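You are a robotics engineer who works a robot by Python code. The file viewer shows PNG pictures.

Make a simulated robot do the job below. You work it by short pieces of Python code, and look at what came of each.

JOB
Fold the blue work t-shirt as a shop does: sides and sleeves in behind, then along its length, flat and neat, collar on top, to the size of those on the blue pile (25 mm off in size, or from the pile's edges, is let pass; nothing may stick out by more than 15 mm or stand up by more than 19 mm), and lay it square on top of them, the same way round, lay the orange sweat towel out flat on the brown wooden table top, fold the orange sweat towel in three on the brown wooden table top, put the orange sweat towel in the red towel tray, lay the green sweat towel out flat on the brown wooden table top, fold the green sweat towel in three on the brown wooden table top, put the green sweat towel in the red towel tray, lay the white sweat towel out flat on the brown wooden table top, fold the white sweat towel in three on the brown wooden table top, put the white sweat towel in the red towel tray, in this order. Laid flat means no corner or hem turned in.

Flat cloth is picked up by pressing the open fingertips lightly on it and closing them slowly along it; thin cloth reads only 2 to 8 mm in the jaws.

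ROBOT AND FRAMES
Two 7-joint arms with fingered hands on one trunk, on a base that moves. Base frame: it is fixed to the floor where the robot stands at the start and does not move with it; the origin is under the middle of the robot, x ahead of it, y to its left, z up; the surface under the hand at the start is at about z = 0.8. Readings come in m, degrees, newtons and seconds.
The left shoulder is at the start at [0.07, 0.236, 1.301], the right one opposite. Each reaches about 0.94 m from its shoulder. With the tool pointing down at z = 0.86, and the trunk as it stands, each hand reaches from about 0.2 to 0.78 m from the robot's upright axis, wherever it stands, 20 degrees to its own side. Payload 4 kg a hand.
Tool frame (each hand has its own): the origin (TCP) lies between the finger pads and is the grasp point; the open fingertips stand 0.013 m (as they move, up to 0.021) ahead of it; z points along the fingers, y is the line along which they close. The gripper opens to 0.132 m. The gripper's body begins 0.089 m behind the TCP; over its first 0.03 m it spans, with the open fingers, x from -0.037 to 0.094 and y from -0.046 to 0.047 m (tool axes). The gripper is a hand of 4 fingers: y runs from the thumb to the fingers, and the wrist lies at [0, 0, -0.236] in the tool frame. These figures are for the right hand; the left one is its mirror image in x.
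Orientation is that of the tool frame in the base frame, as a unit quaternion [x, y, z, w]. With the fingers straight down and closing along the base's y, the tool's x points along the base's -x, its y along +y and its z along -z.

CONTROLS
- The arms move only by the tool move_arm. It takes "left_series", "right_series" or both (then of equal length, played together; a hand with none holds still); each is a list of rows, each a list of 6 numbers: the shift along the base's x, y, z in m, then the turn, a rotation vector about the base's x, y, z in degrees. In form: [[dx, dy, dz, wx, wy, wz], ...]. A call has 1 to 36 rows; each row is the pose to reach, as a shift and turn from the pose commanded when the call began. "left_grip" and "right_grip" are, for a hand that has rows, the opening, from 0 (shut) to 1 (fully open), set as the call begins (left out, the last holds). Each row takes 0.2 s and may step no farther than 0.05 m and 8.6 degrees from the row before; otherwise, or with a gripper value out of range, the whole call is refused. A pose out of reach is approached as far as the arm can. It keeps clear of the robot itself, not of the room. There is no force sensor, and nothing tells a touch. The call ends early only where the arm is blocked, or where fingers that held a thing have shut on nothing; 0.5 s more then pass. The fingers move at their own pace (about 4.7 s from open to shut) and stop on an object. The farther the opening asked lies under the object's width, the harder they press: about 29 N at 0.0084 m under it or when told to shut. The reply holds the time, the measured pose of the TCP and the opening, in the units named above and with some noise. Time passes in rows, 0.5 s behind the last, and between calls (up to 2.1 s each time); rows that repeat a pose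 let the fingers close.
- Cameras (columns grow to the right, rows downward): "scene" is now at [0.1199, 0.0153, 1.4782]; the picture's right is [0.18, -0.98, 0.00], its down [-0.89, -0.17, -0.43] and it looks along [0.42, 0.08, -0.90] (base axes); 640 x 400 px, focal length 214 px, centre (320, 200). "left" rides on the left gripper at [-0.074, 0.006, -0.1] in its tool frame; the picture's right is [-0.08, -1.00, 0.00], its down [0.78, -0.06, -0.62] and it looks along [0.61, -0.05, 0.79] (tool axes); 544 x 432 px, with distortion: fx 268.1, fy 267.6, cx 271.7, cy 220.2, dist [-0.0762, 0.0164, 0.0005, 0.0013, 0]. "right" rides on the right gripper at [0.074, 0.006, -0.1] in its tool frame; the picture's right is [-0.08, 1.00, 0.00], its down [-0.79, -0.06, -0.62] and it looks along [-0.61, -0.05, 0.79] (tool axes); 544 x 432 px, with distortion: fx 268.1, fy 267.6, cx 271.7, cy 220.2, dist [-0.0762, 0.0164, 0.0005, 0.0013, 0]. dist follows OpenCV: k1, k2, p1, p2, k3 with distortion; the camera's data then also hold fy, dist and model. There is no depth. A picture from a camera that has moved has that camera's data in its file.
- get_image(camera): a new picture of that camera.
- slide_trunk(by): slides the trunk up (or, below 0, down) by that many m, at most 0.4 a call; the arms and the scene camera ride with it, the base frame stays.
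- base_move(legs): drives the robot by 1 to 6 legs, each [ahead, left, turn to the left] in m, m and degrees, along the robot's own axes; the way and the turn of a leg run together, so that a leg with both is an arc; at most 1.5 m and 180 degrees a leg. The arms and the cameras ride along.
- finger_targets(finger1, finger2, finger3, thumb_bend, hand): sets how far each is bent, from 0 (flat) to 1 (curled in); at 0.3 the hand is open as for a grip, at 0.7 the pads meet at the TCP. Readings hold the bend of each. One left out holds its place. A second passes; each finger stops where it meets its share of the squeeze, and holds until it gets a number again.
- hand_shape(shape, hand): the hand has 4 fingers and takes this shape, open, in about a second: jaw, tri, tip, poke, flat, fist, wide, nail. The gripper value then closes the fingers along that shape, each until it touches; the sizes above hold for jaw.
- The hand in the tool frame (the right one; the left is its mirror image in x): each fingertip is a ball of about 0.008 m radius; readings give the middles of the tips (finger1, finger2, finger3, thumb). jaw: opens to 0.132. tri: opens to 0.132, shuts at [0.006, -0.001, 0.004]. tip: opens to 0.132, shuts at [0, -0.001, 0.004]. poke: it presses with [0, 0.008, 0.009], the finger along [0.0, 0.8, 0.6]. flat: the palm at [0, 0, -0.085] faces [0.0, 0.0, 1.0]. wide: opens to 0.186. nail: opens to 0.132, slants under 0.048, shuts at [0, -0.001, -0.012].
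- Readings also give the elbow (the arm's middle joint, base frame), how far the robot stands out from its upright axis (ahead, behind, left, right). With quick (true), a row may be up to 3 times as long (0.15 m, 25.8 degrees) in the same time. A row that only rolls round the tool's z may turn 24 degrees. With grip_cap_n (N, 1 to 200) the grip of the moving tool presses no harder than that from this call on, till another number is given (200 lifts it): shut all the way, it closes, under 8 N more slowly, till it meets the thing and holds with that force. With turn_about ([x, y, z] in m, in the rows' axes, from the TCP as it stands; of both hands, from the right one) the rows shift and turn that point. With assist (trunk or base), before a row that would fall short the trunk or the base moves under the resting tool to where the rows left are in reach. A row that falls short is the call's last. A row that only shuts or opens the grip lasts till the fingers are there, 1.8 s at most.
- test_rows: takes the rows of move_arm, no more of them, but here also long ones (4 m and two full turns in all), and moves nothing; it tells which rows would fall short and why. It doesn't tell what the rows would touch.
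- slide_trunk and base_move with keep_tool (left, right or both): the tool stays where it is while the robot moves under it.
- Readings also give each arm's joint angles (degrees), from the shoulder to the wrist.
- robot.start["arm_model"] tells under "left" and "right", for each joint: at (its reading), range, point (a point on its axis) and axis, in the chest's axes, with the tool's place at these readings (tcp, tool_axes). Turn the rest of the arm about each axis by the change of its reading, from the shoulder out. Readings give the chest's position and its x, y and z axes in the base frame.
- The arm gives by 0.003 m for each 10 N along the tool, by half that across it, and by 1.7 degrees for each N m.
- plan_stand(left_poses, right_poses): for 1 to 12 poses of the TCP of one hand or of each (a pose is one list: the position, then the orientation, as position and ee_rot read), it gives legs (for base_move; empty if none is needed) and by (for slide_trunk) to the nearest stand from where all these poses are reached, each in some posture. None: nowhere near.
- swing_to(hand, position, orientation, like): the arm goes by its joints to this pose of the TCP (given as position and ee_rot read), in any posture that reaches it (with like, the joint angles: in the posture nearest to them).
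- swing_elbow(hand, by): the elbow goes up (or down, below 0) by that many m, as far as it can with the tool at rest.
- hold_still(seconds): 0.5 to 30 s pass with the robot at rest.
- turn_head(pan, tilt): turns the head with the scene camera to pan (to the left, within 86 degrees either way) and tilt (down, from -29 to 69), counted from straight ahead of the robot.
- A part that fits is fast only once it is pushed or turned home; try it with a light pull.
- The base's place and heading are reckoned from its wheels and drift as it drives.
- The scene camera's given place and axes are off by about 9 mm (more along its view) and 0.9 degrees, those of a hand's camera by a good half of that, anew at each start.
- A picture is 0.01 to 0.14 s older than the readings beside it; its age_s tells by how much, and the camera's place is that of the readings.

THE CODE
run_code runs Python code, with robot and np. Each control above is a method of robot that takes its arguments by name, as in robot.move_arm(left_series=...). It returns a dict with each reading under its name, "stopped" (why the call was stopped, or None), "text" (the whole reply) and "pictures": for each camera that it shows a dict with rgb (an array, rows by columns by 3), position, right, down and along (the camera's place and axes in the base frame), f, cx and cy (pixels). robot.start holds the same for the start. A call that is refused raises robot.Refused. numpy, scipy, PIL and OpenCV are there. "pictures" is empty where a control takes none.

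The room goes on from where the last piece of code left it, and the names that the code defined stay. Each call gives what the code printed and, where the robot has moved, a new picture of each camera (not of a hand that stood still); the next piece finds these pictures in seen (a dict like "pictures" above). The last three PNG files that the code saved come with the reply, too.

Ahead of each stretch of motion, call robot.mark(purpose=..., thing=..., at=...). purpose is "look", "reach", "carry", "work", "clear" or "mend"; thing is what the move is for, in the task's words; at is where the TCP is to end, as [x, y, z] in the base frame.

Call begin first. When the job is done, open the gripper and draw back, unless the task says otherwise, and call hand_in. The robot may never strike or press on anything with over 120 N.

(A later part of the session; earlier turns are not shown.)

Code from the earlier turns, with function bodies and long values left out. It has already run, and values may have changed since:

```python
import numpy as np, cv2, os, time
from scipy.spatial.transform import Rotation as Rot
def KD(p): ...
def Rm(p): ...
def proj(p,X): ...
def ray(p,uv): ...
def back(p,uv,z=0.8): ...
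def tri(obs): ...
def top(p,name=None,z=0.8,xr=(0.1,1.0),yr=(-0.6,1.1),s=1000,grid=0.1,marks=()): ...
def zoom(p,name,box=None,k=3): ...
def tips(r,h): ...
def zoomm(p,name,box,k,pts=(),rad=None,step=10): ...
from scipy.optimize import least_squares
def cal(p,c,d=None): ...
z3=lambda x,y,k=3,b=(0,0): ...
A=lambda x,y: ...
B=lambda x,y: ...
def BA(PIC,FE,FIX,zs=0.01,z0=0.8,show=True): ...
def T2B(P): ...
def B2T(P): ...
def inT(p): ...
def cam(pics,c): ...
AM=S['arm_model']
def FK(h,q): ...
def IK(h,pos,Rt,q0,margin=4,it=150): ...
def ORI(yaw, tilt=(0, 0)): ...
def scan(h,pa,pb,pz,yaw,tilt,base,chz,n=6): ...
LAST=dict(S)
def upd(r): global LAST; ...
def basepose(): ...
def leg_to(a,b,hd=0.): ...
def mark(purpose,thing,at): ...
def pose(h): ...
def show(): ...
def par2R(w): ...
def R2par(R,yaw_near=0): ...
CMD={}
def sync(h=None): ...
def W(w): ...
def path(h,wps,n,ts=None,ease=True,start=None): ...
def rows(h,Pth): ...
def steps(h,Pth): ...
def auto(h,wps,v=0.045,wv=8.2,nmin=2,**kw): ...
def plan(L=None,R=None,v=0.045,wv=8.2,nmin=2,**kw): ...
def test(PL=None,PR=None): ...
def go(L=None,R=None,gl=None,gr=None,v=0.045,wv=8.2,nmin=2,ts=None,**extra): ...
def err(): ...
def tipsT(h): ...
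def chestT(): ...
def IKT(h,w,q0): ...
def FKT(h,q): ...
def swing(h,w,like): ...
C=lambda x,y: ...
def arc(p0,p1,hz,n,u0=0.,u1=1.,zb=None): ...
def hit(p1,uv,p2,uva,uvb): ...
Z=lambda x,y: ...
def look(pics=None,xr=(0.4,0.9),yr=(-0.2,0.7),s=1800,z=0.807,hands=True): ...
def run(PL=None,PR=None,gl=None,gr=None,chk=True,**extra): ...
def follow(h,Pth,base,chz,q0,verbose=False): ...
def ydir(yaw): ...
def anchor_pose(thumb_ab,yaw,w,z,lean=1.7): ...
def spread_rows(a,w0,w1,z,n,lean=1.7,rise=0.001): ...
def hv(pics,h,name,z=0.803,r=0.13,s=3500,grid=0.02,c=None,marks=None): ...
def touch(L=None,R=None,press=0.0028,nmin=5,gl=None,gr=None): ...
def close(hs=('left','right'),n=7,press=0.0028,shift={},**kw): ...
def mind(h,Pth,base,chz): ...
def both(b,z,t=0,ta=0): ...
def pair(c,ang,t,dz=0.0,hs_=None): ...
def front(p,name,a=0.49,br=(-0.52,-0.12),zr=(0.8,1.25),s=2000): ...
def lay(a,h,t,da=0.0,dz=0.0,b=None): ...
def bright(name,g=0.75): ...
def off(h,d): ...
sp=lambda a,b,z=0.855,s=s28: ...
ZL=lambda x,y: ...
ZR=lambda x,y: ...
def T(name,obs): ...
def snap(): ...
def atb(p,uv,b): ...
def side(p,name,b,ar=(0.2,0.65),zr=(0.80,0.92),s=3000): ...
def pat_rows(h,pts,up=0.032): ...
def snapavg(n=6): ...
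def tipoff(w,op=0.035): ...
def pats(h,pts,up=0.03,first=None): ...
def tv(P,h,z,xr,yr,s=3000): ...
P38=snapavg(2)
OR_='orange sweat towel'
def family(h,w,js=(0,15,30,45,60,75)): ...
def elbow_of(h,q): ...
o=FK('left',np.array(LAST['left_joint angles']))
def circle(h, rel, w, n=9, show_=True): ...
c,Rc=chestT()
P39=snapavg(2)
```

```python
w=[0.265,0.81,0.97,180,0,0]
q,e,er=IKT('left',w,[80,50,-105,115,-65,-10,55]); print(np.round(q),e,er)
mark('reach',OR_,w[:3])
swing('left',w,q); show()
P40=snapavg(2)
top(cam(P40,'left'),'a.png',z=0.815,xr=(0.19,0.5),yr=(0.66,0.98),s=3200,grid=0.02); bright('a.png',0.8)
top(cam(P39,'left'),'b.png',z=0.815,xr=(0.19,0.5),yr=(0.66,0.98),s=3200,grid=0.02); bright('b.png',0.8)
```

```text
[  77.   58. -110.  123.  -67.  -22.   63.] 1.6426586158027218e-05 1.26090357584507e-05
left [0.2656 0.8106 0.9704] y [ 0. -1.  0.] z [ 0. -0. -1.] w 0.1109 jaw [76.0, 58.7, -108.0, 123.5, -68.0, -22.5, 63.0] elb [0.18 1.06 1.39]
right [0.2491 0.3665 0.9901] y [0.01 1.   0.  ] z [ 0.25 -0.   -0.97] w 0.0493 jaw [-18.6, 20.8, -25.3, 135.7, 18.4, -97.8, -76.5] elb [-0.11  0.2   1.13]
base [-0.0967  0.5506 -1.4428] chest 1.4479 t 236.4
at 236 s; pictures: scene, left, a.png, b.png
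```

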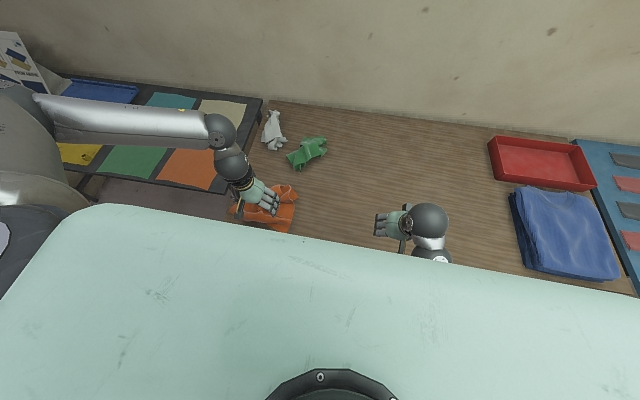

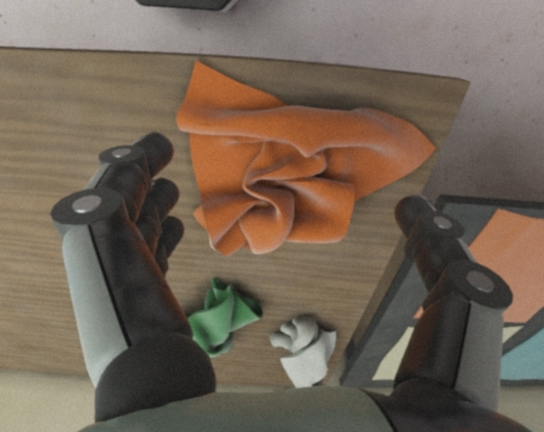

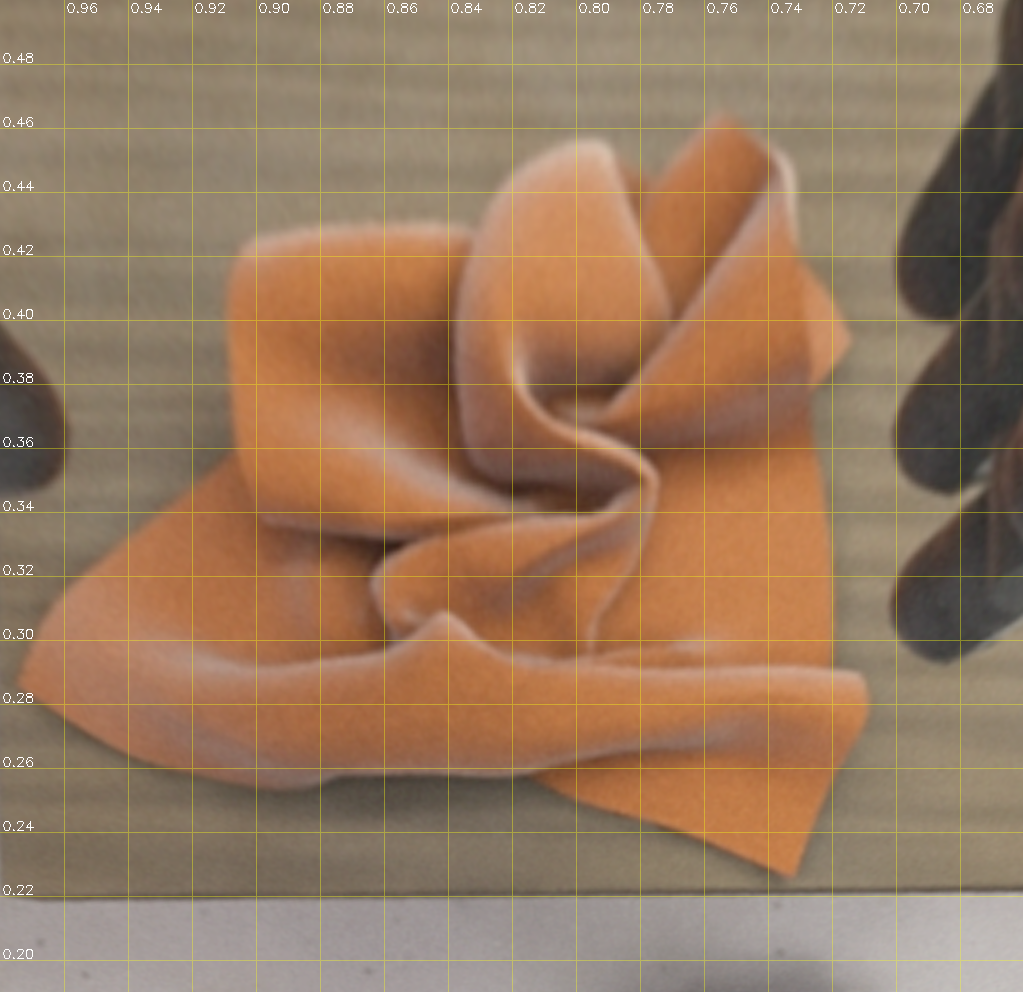

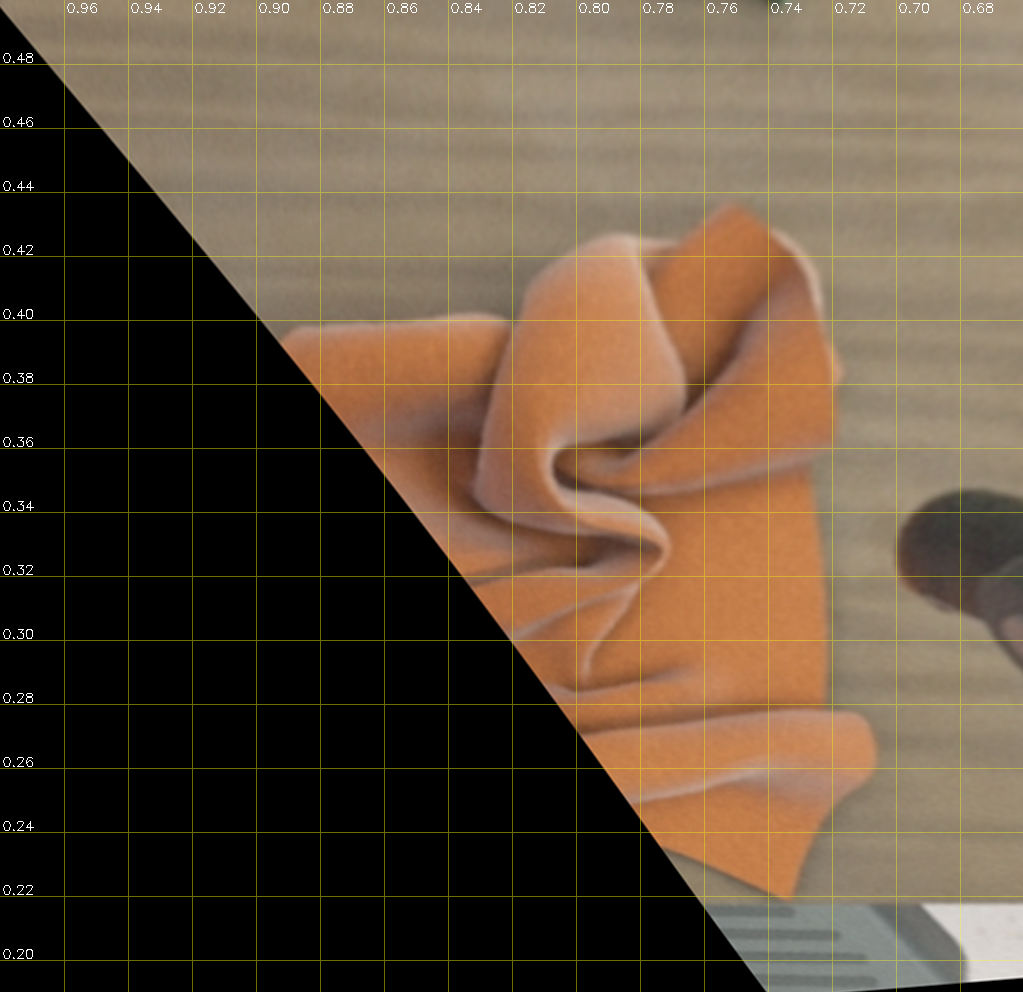

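```python
zoom(P40['left'],'a.png',(160,45,450,270),5); bright('a.png',0.8)
zoom(P39['left'],'b.png',(40,0,350,170),4); bright('b.png',0.8)
zoom(P38['scene'],'c.png',(30,70,180,210),7)
```

```text
at 236 s; pictures: a.png, b.png, c.png
```

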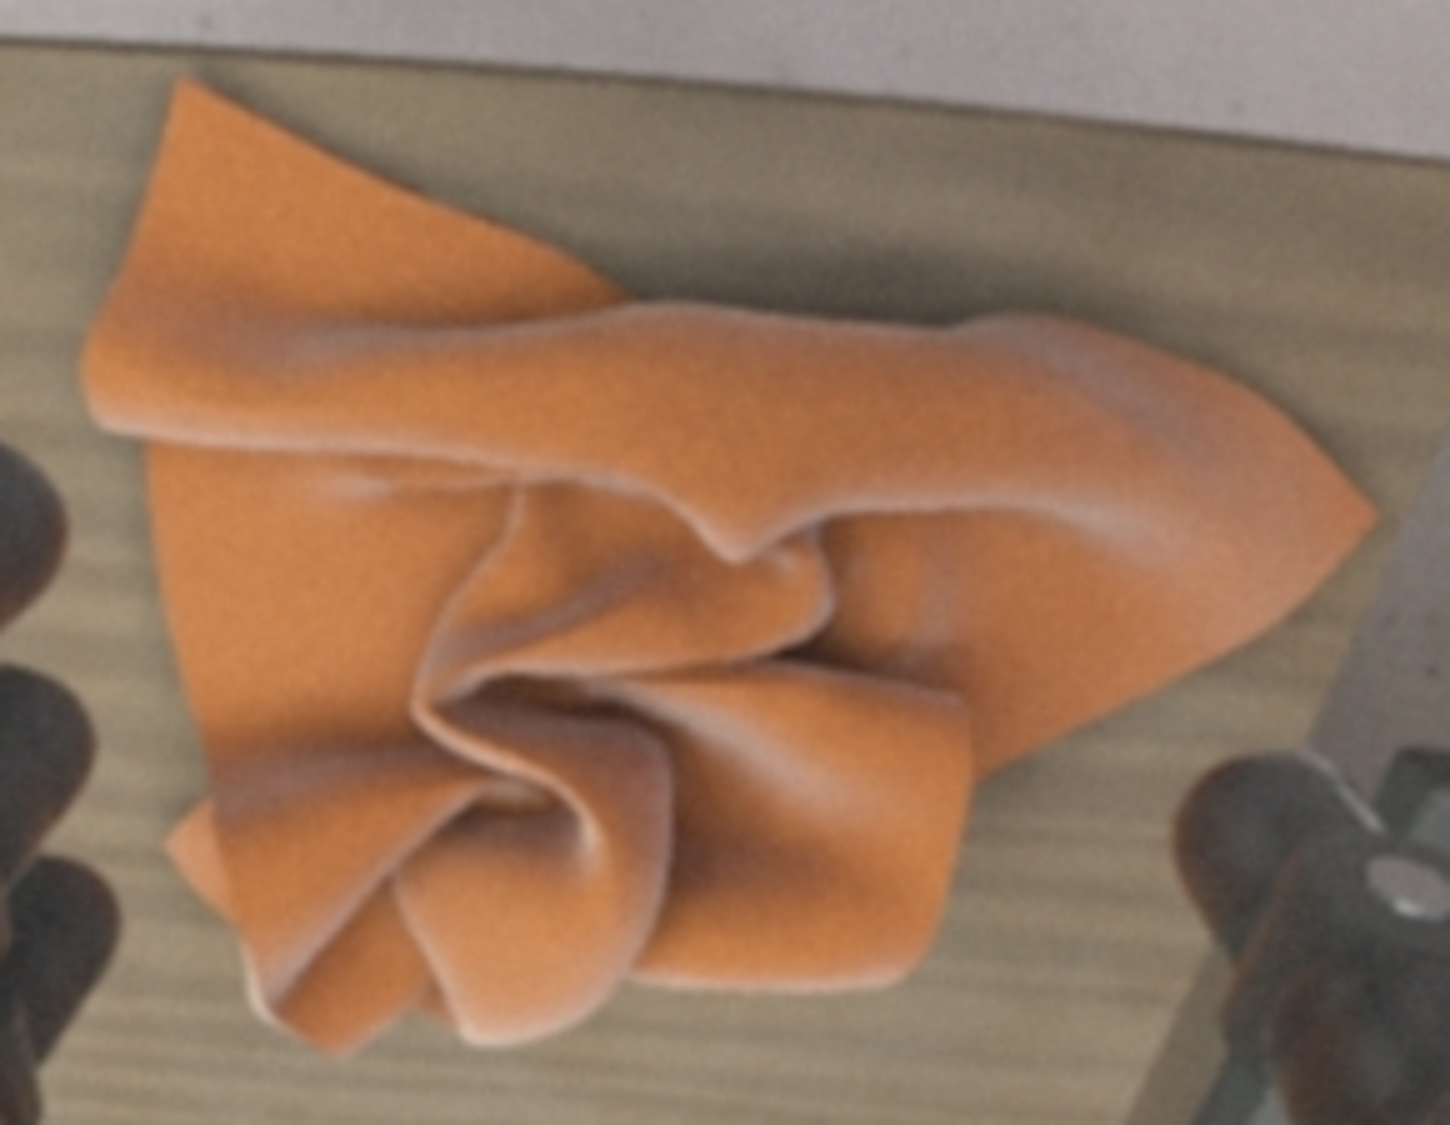

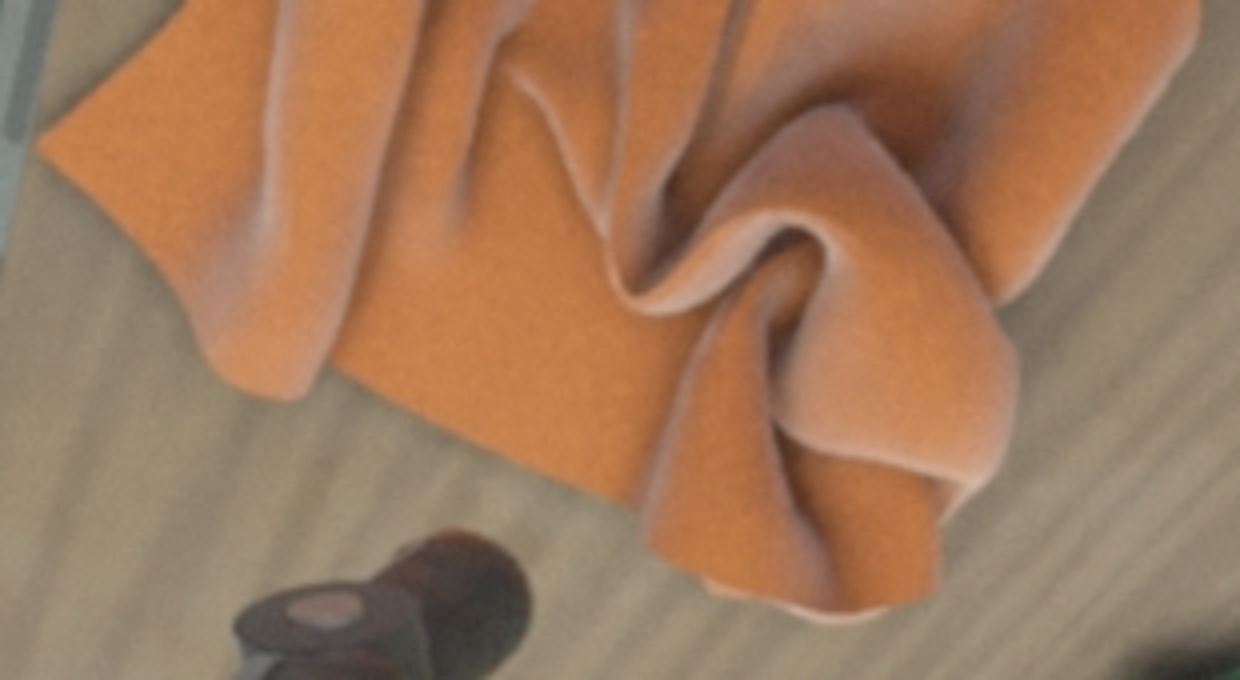

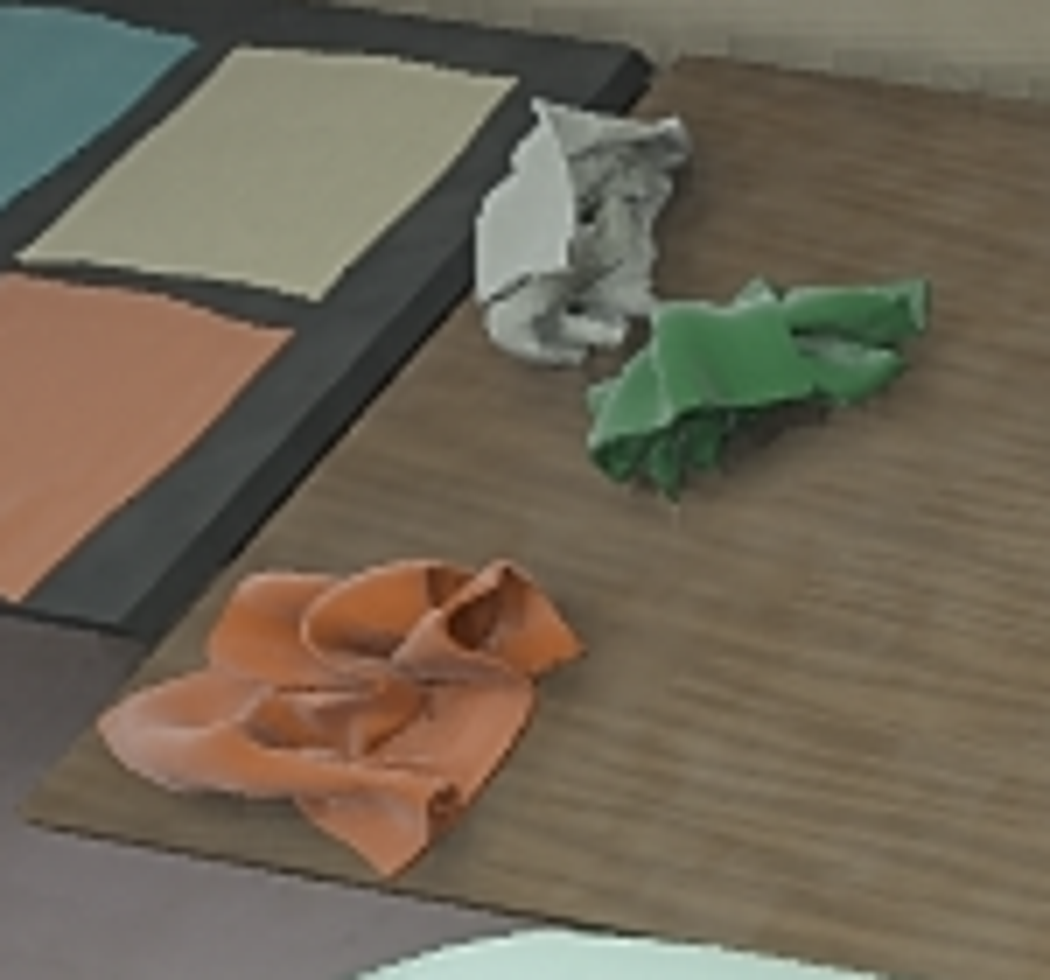

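```python
mark('reach',OR_,[0.25,0.755,0.82])
upd(robot.base_move(legs=[leg_to(-0.115,0.78,0)])); sync()
w=[0.245,0.70,0.95,69,0,0]
q,e,er=IKT('right',w,[80,50,-105,115,-65,-10,0]); print(np.round(q),e,er)
swing('right',w,q)
go([[0.285,0.96,0.885,60,0,0]],[[0.245,0.75,0.885,69,0,0]],gl=0.034,gr=0.034)
show()
P41=snapavg(2)
hv(P41,'left','a.png',z=0.805,r=0.09,s=4500,marks=tipsT('left')); hv(P41,'right','b.png',z=0.805,r=0.09,s=4500,marks=tipsT('right'))
```

```text
[  74.   24. -109.  113.  -72.  -23.   19.] 3.118660965769842e-05 2.785696028597625e-05
left [0.2844 0.9577 0.8849] y [-0.87  0.5   0.  ] z [-0. -0. -1.] w 0.0333 jaw [75.9, 34.2, -120.5, 104.4, -54.6, -20.3, -53.7] elb [0.24 1.19 1.36]
right [0.2453 0.7501 0.8843] y [-0.93  0.36  0.  ] z [-0. -0. -1.] w 0.0339 jaw [68.9, 13.7, -112.8, 99.2, -65.5, -24.5, 15.8] elb [0.27 0.49 1.31]
base [-0.1196  0.7756  0.4572] chest 1.4478 t 247.7
at 248 s; pictures: scene, right, left, a.png, b.png
```

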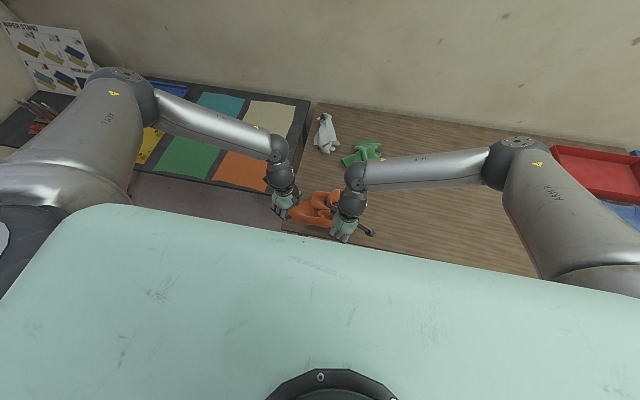

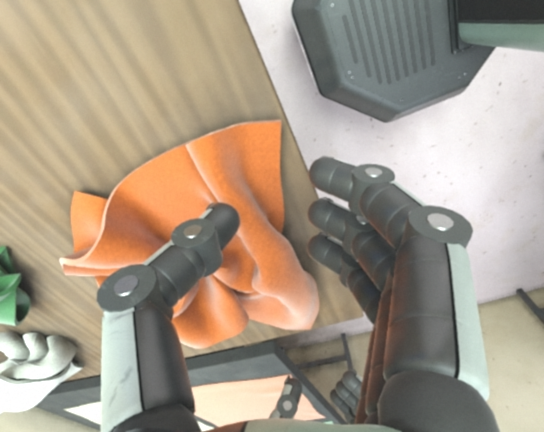

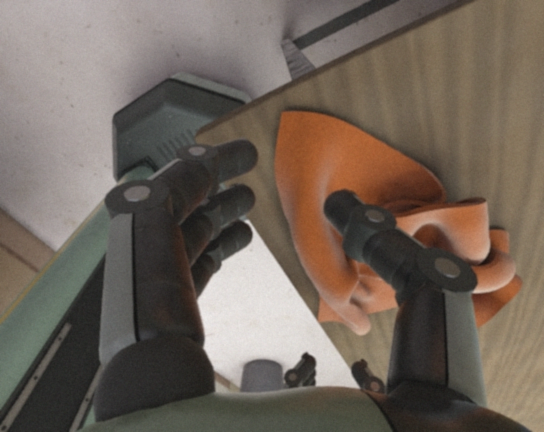

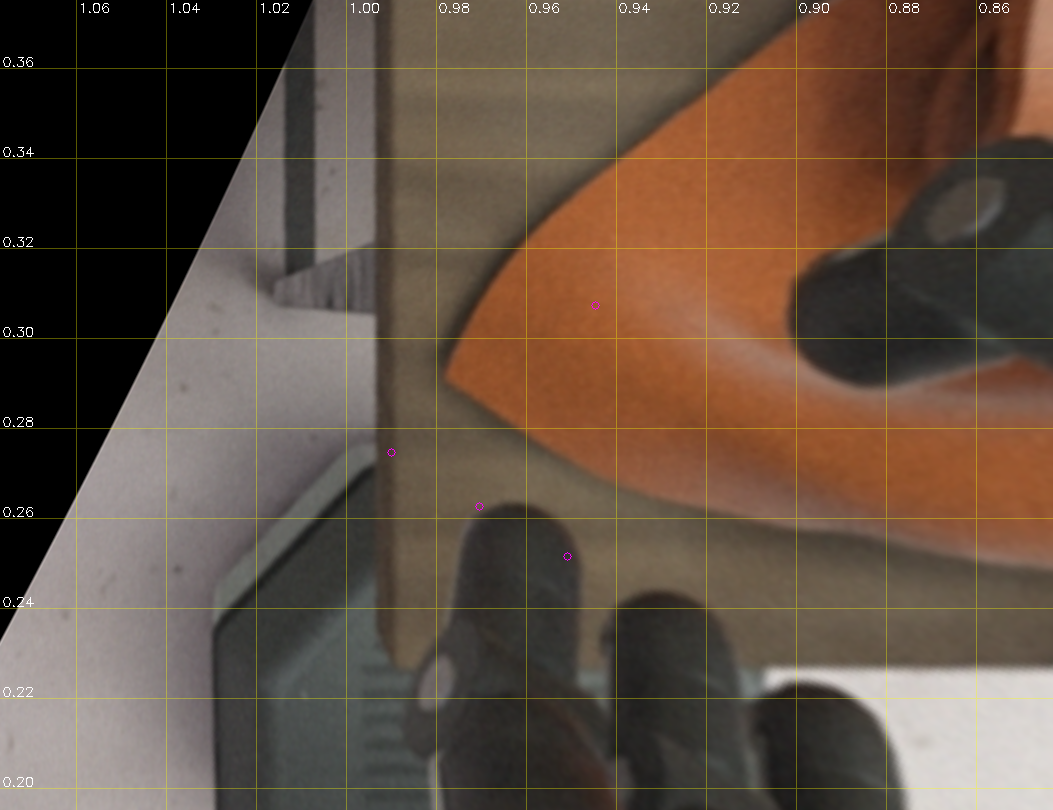

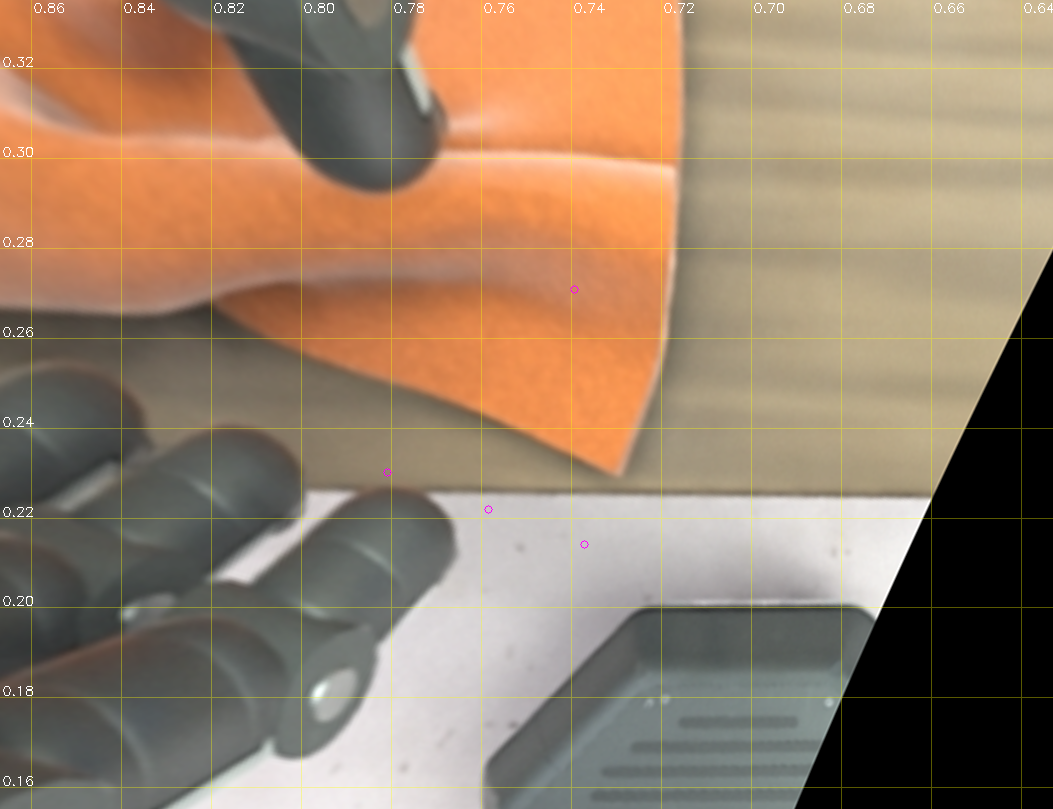

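```python
wl=W([0.2905,0.954,0.808,59,1.7,-1]); wr=W([0.2515,0.7505,0.812,68,1.9,-0.7])
nr=np.array([0.927,-0.375,0,0,0,0])
mark('reach',OR_,wr[:3])
PL,PR=plan([wl+W([0,0,0.035]),wl+W([0,0,0.016]),wl],[wr-0.013*nr+W([0,0,0.035]),wr-0.011*nr+W([0,0,0.016]),wr],nmin=6,ts=[0.4,0.62,1])
run(PL,PR); err()
P42=snap()
zoom(P42['left'],'a.png',(100,60,460,320),3); zoom(P42['right'],'b.png',(100,60,460,320),3)
```

```text
left meas-cmd mm [-0.3 -2.9  4.3] deg [ 0.  -0.1 -0.1] w 0.0336 bend [0.6, 0.6, 0.6, 0.6]
right meas-cmd mm [-1.1  0.5  4.6] deg [-0.1 -0.3  0.1] w 0.0333 bend [0.6, 0.6, 0.6, 0.61]
at 249 s; pictures: scene, right, left, a.png, b.png
```

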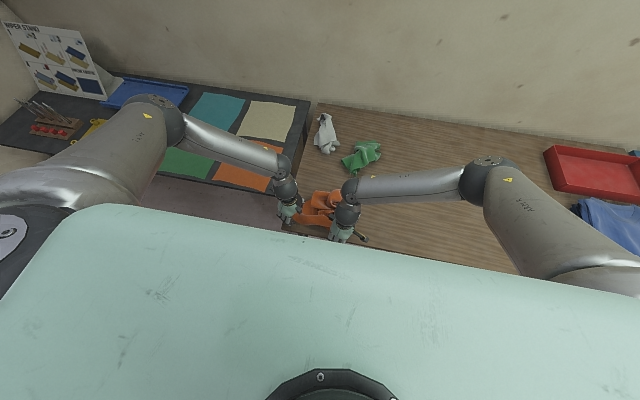

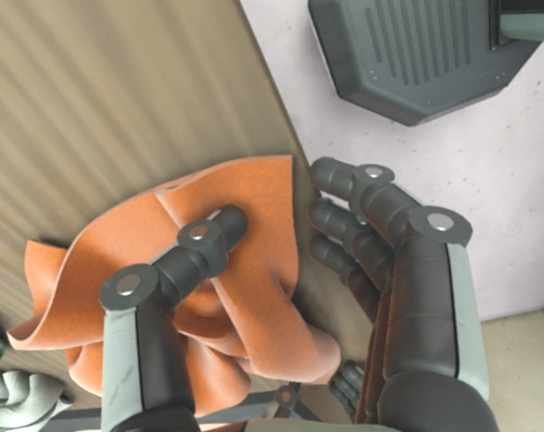

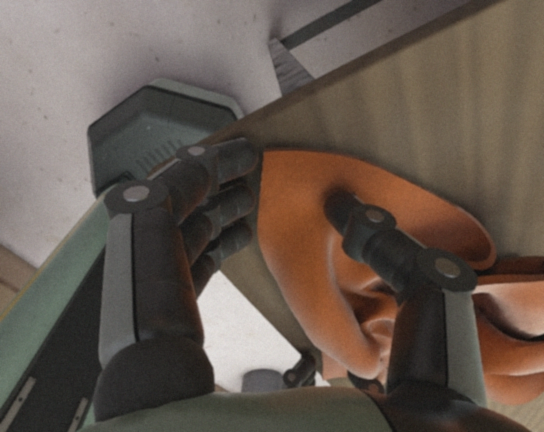

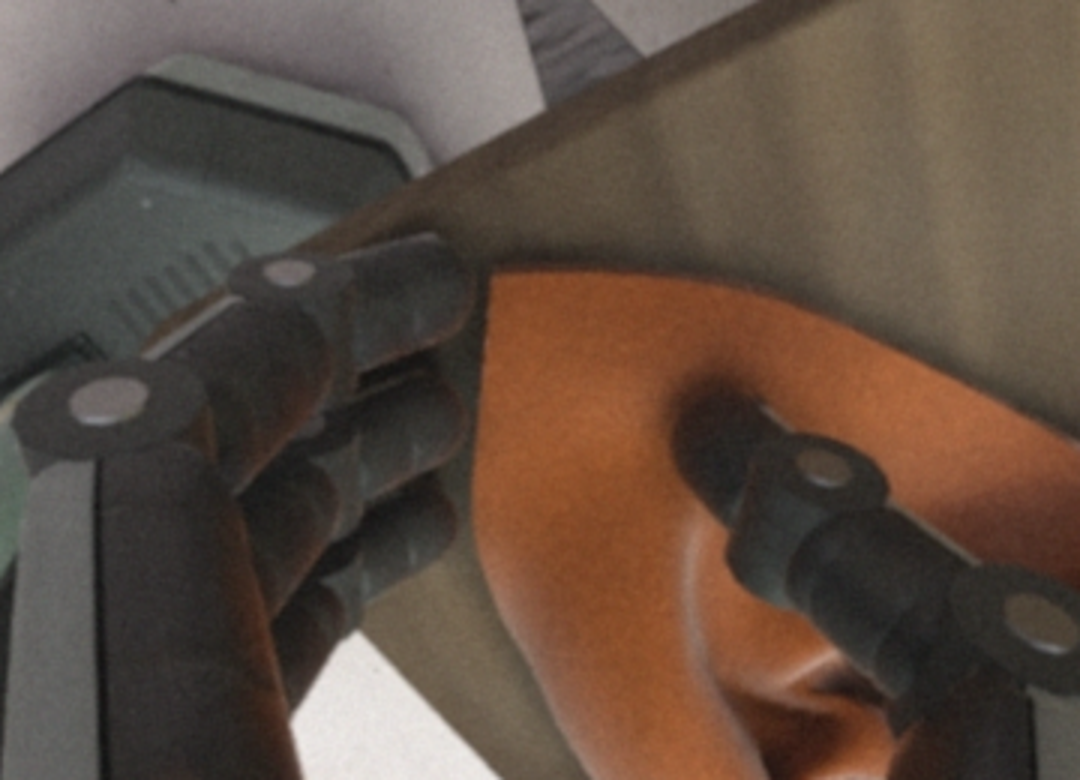

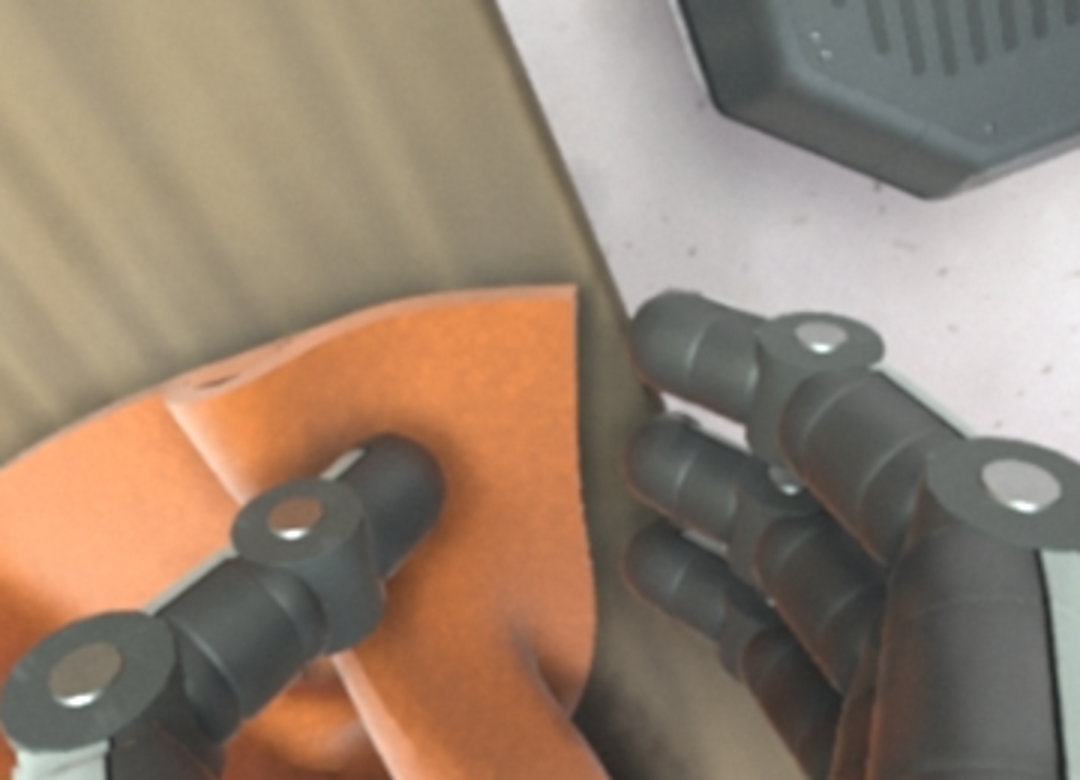

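```python
mark('reach',OR_,CMD['right'][:3])
close(n=7,press=0.003)
P43=snap()
zoom(P43['left'],'a.png',(140,80,420,300),4); zoom(P43['right'],'b.png',(140,80,420,300),4); bright('a.png')
```

```text
left meas-cmd mm [ 0.3 -3.6  2.9] deg [-0.1 -0.3 -0.1] w 0.0063 bend [0.72, 0.71, 0.71, 0.64]
right meas-cmd mm [ 0.4 -0.1  3.7] deg [-0.1 -0.5 -0. ] w 0.0063 bend [0.72, 0.72, 0.72, 0.63]
at 252 s; pictures: scene, right, left, b.png, a.png
```

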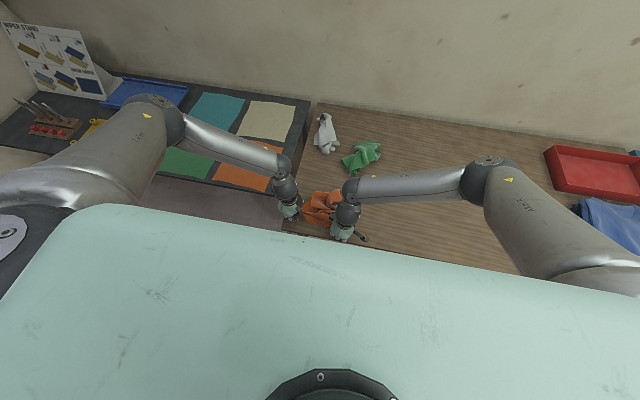

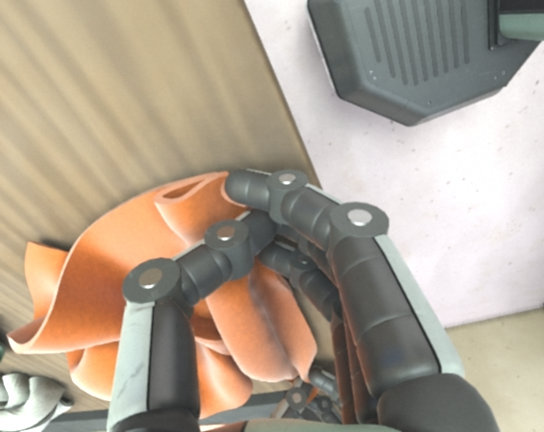

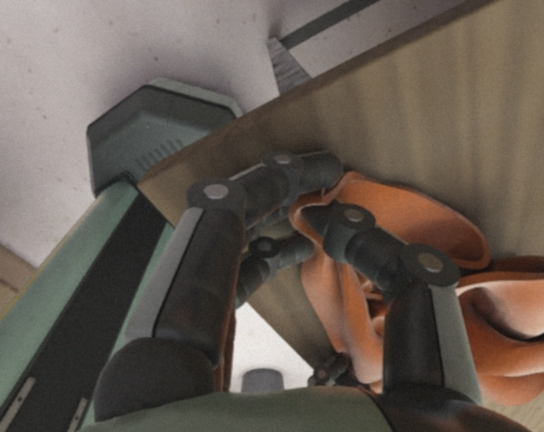

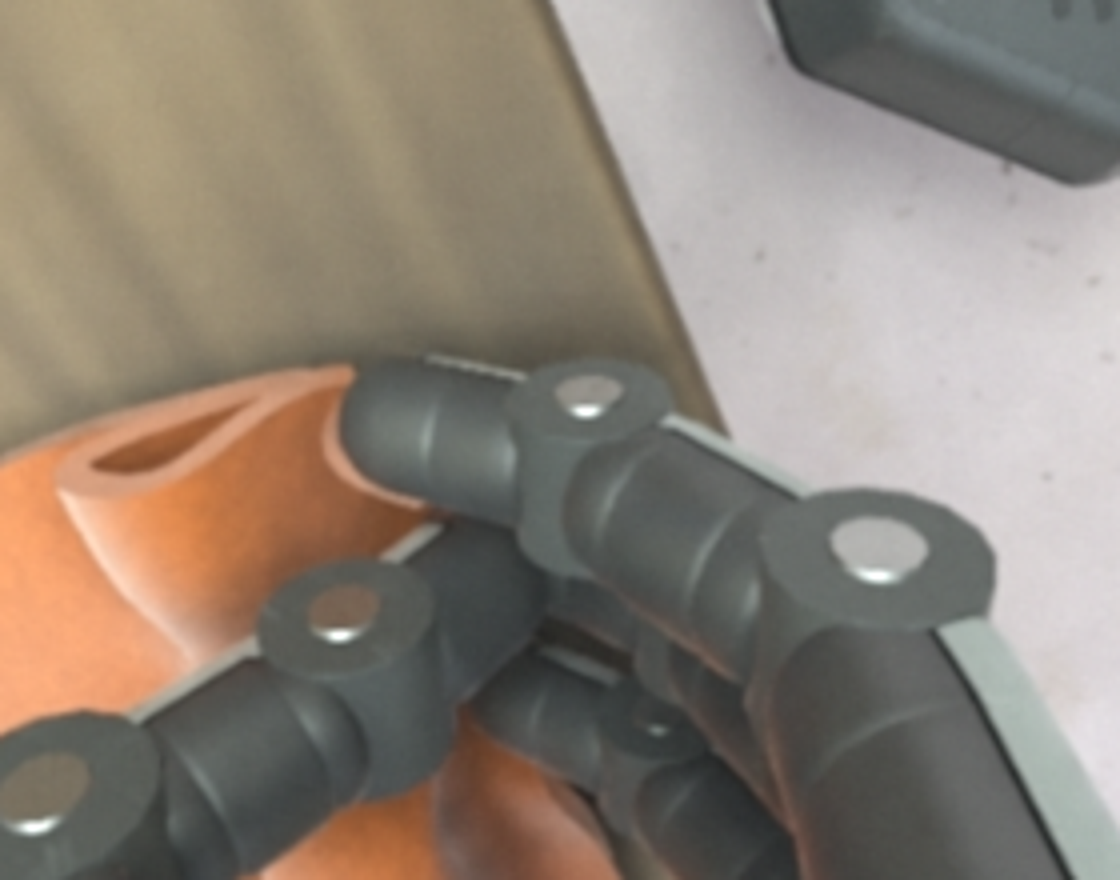

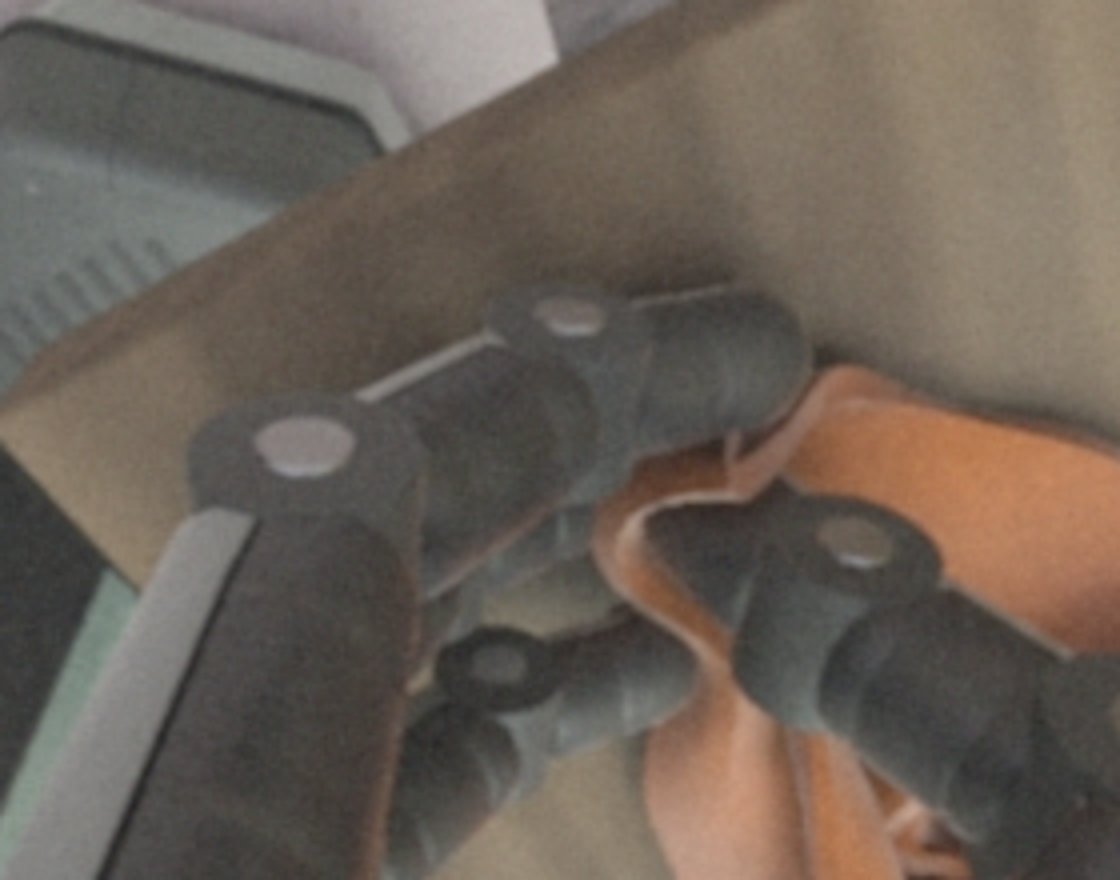

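```python
mark('work',OR_,[0.255,0.745,0.86])
go([off('left',[0,0,0.05])],[off('right',[0,0,0.05])],nmin=3); err()
P44=snap()
zoom(P44['left'],'a.png',(140,80,420,300),4); zoom(P44['right'],'b.png',(140,80,420,300),4); bright('a.png')
```

```text
left meas-cmd mm [-0.3 -1.9  0.8] deg [ 0.1  0.1 -0.1] w 0.0003 bend [0.79, 0.7, 0.78, 0.66]
right meas-cmd mm [ 0.  -0.8  0.5] deg [-0.   0.1 -0. ] w 0.0 bend [0.79, 0.7, 0.79, 0.72]
at 253 s; pictures: scene, right, left, b.png, a.png
```

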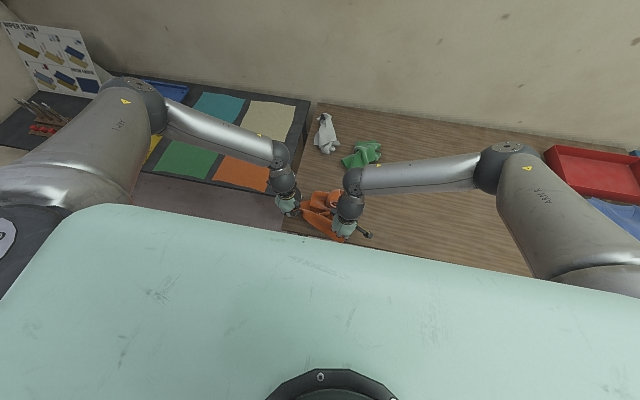

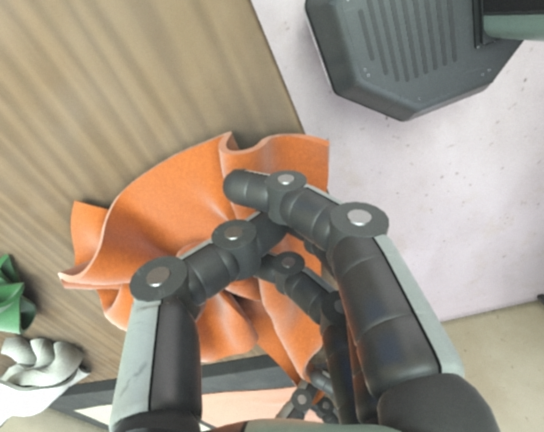

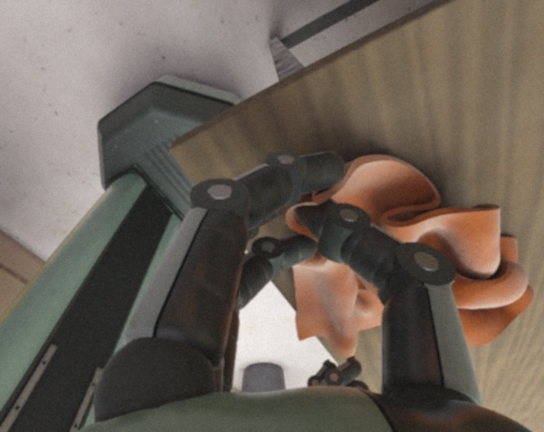

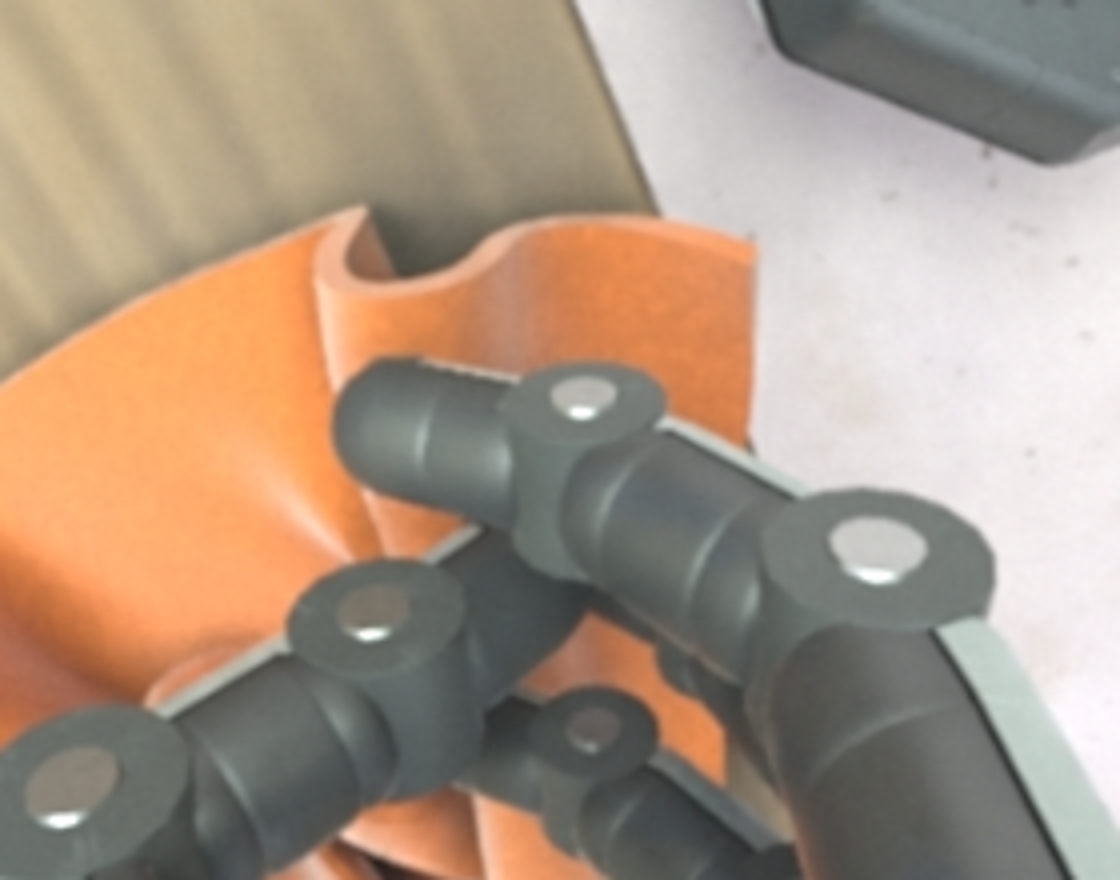

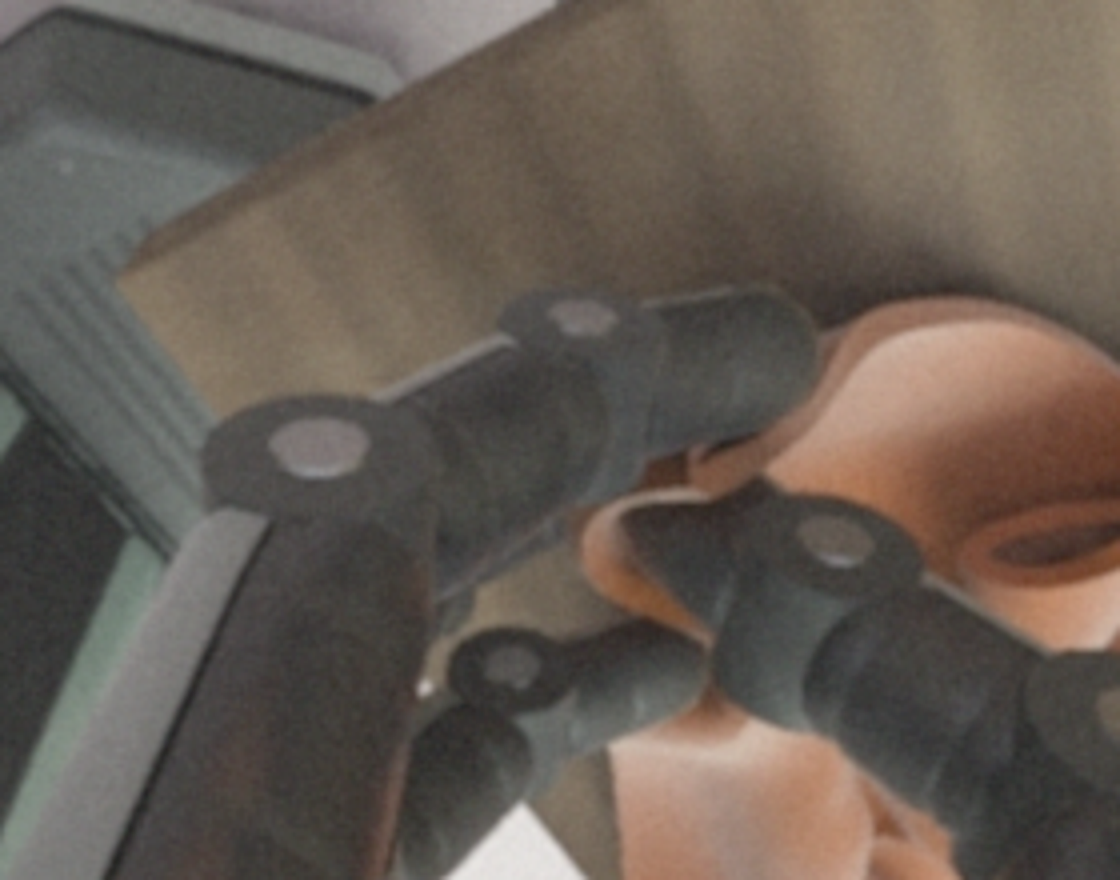

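```python
hv(P44,'right','a.png',z=0.805,r=0.09,s=4500,marks=tipsT('right'))
top(cam(P44,'left'),'b.png',z=0.805,xr=(0.15,0.45),yr=(0.65,1.0),s=2500,grid=0.02); bright('b.png')
T('C1',[(cam(P44,'right'),(329,141)),(cam(P44,'left'),(299,337))])
show()
```

```text
C1 [0.2133 0.7444 0.8116] [[0.3, -0.0], [0.2, -0.0]]
left [0.2902 0.9521 0.8601] y [-0.86  0.52 -0.03] z [ 0.03 -0.02 -1.  ] w 0.0003 jaw [73.1, 32.9, -121.4, 100.7, -50.0, -22.1, -57.7] elb [0.24 1.18 1.34]
right [0.2515 0.7497 0.8641] y [-0.93  0.37 -0.03] z [ 0.03 -0.01 -1.  ] w 0.0 jaw [67.2, 12.4, -114.6, 96.0, -63.0, -27.2, 15.1] elb [0.27 0.5  1.3 ]
base [-0.1197  0.7756  0.4572] chest 1.4486 t 253.2
at 253 s; pictures: a.png, b.png
```

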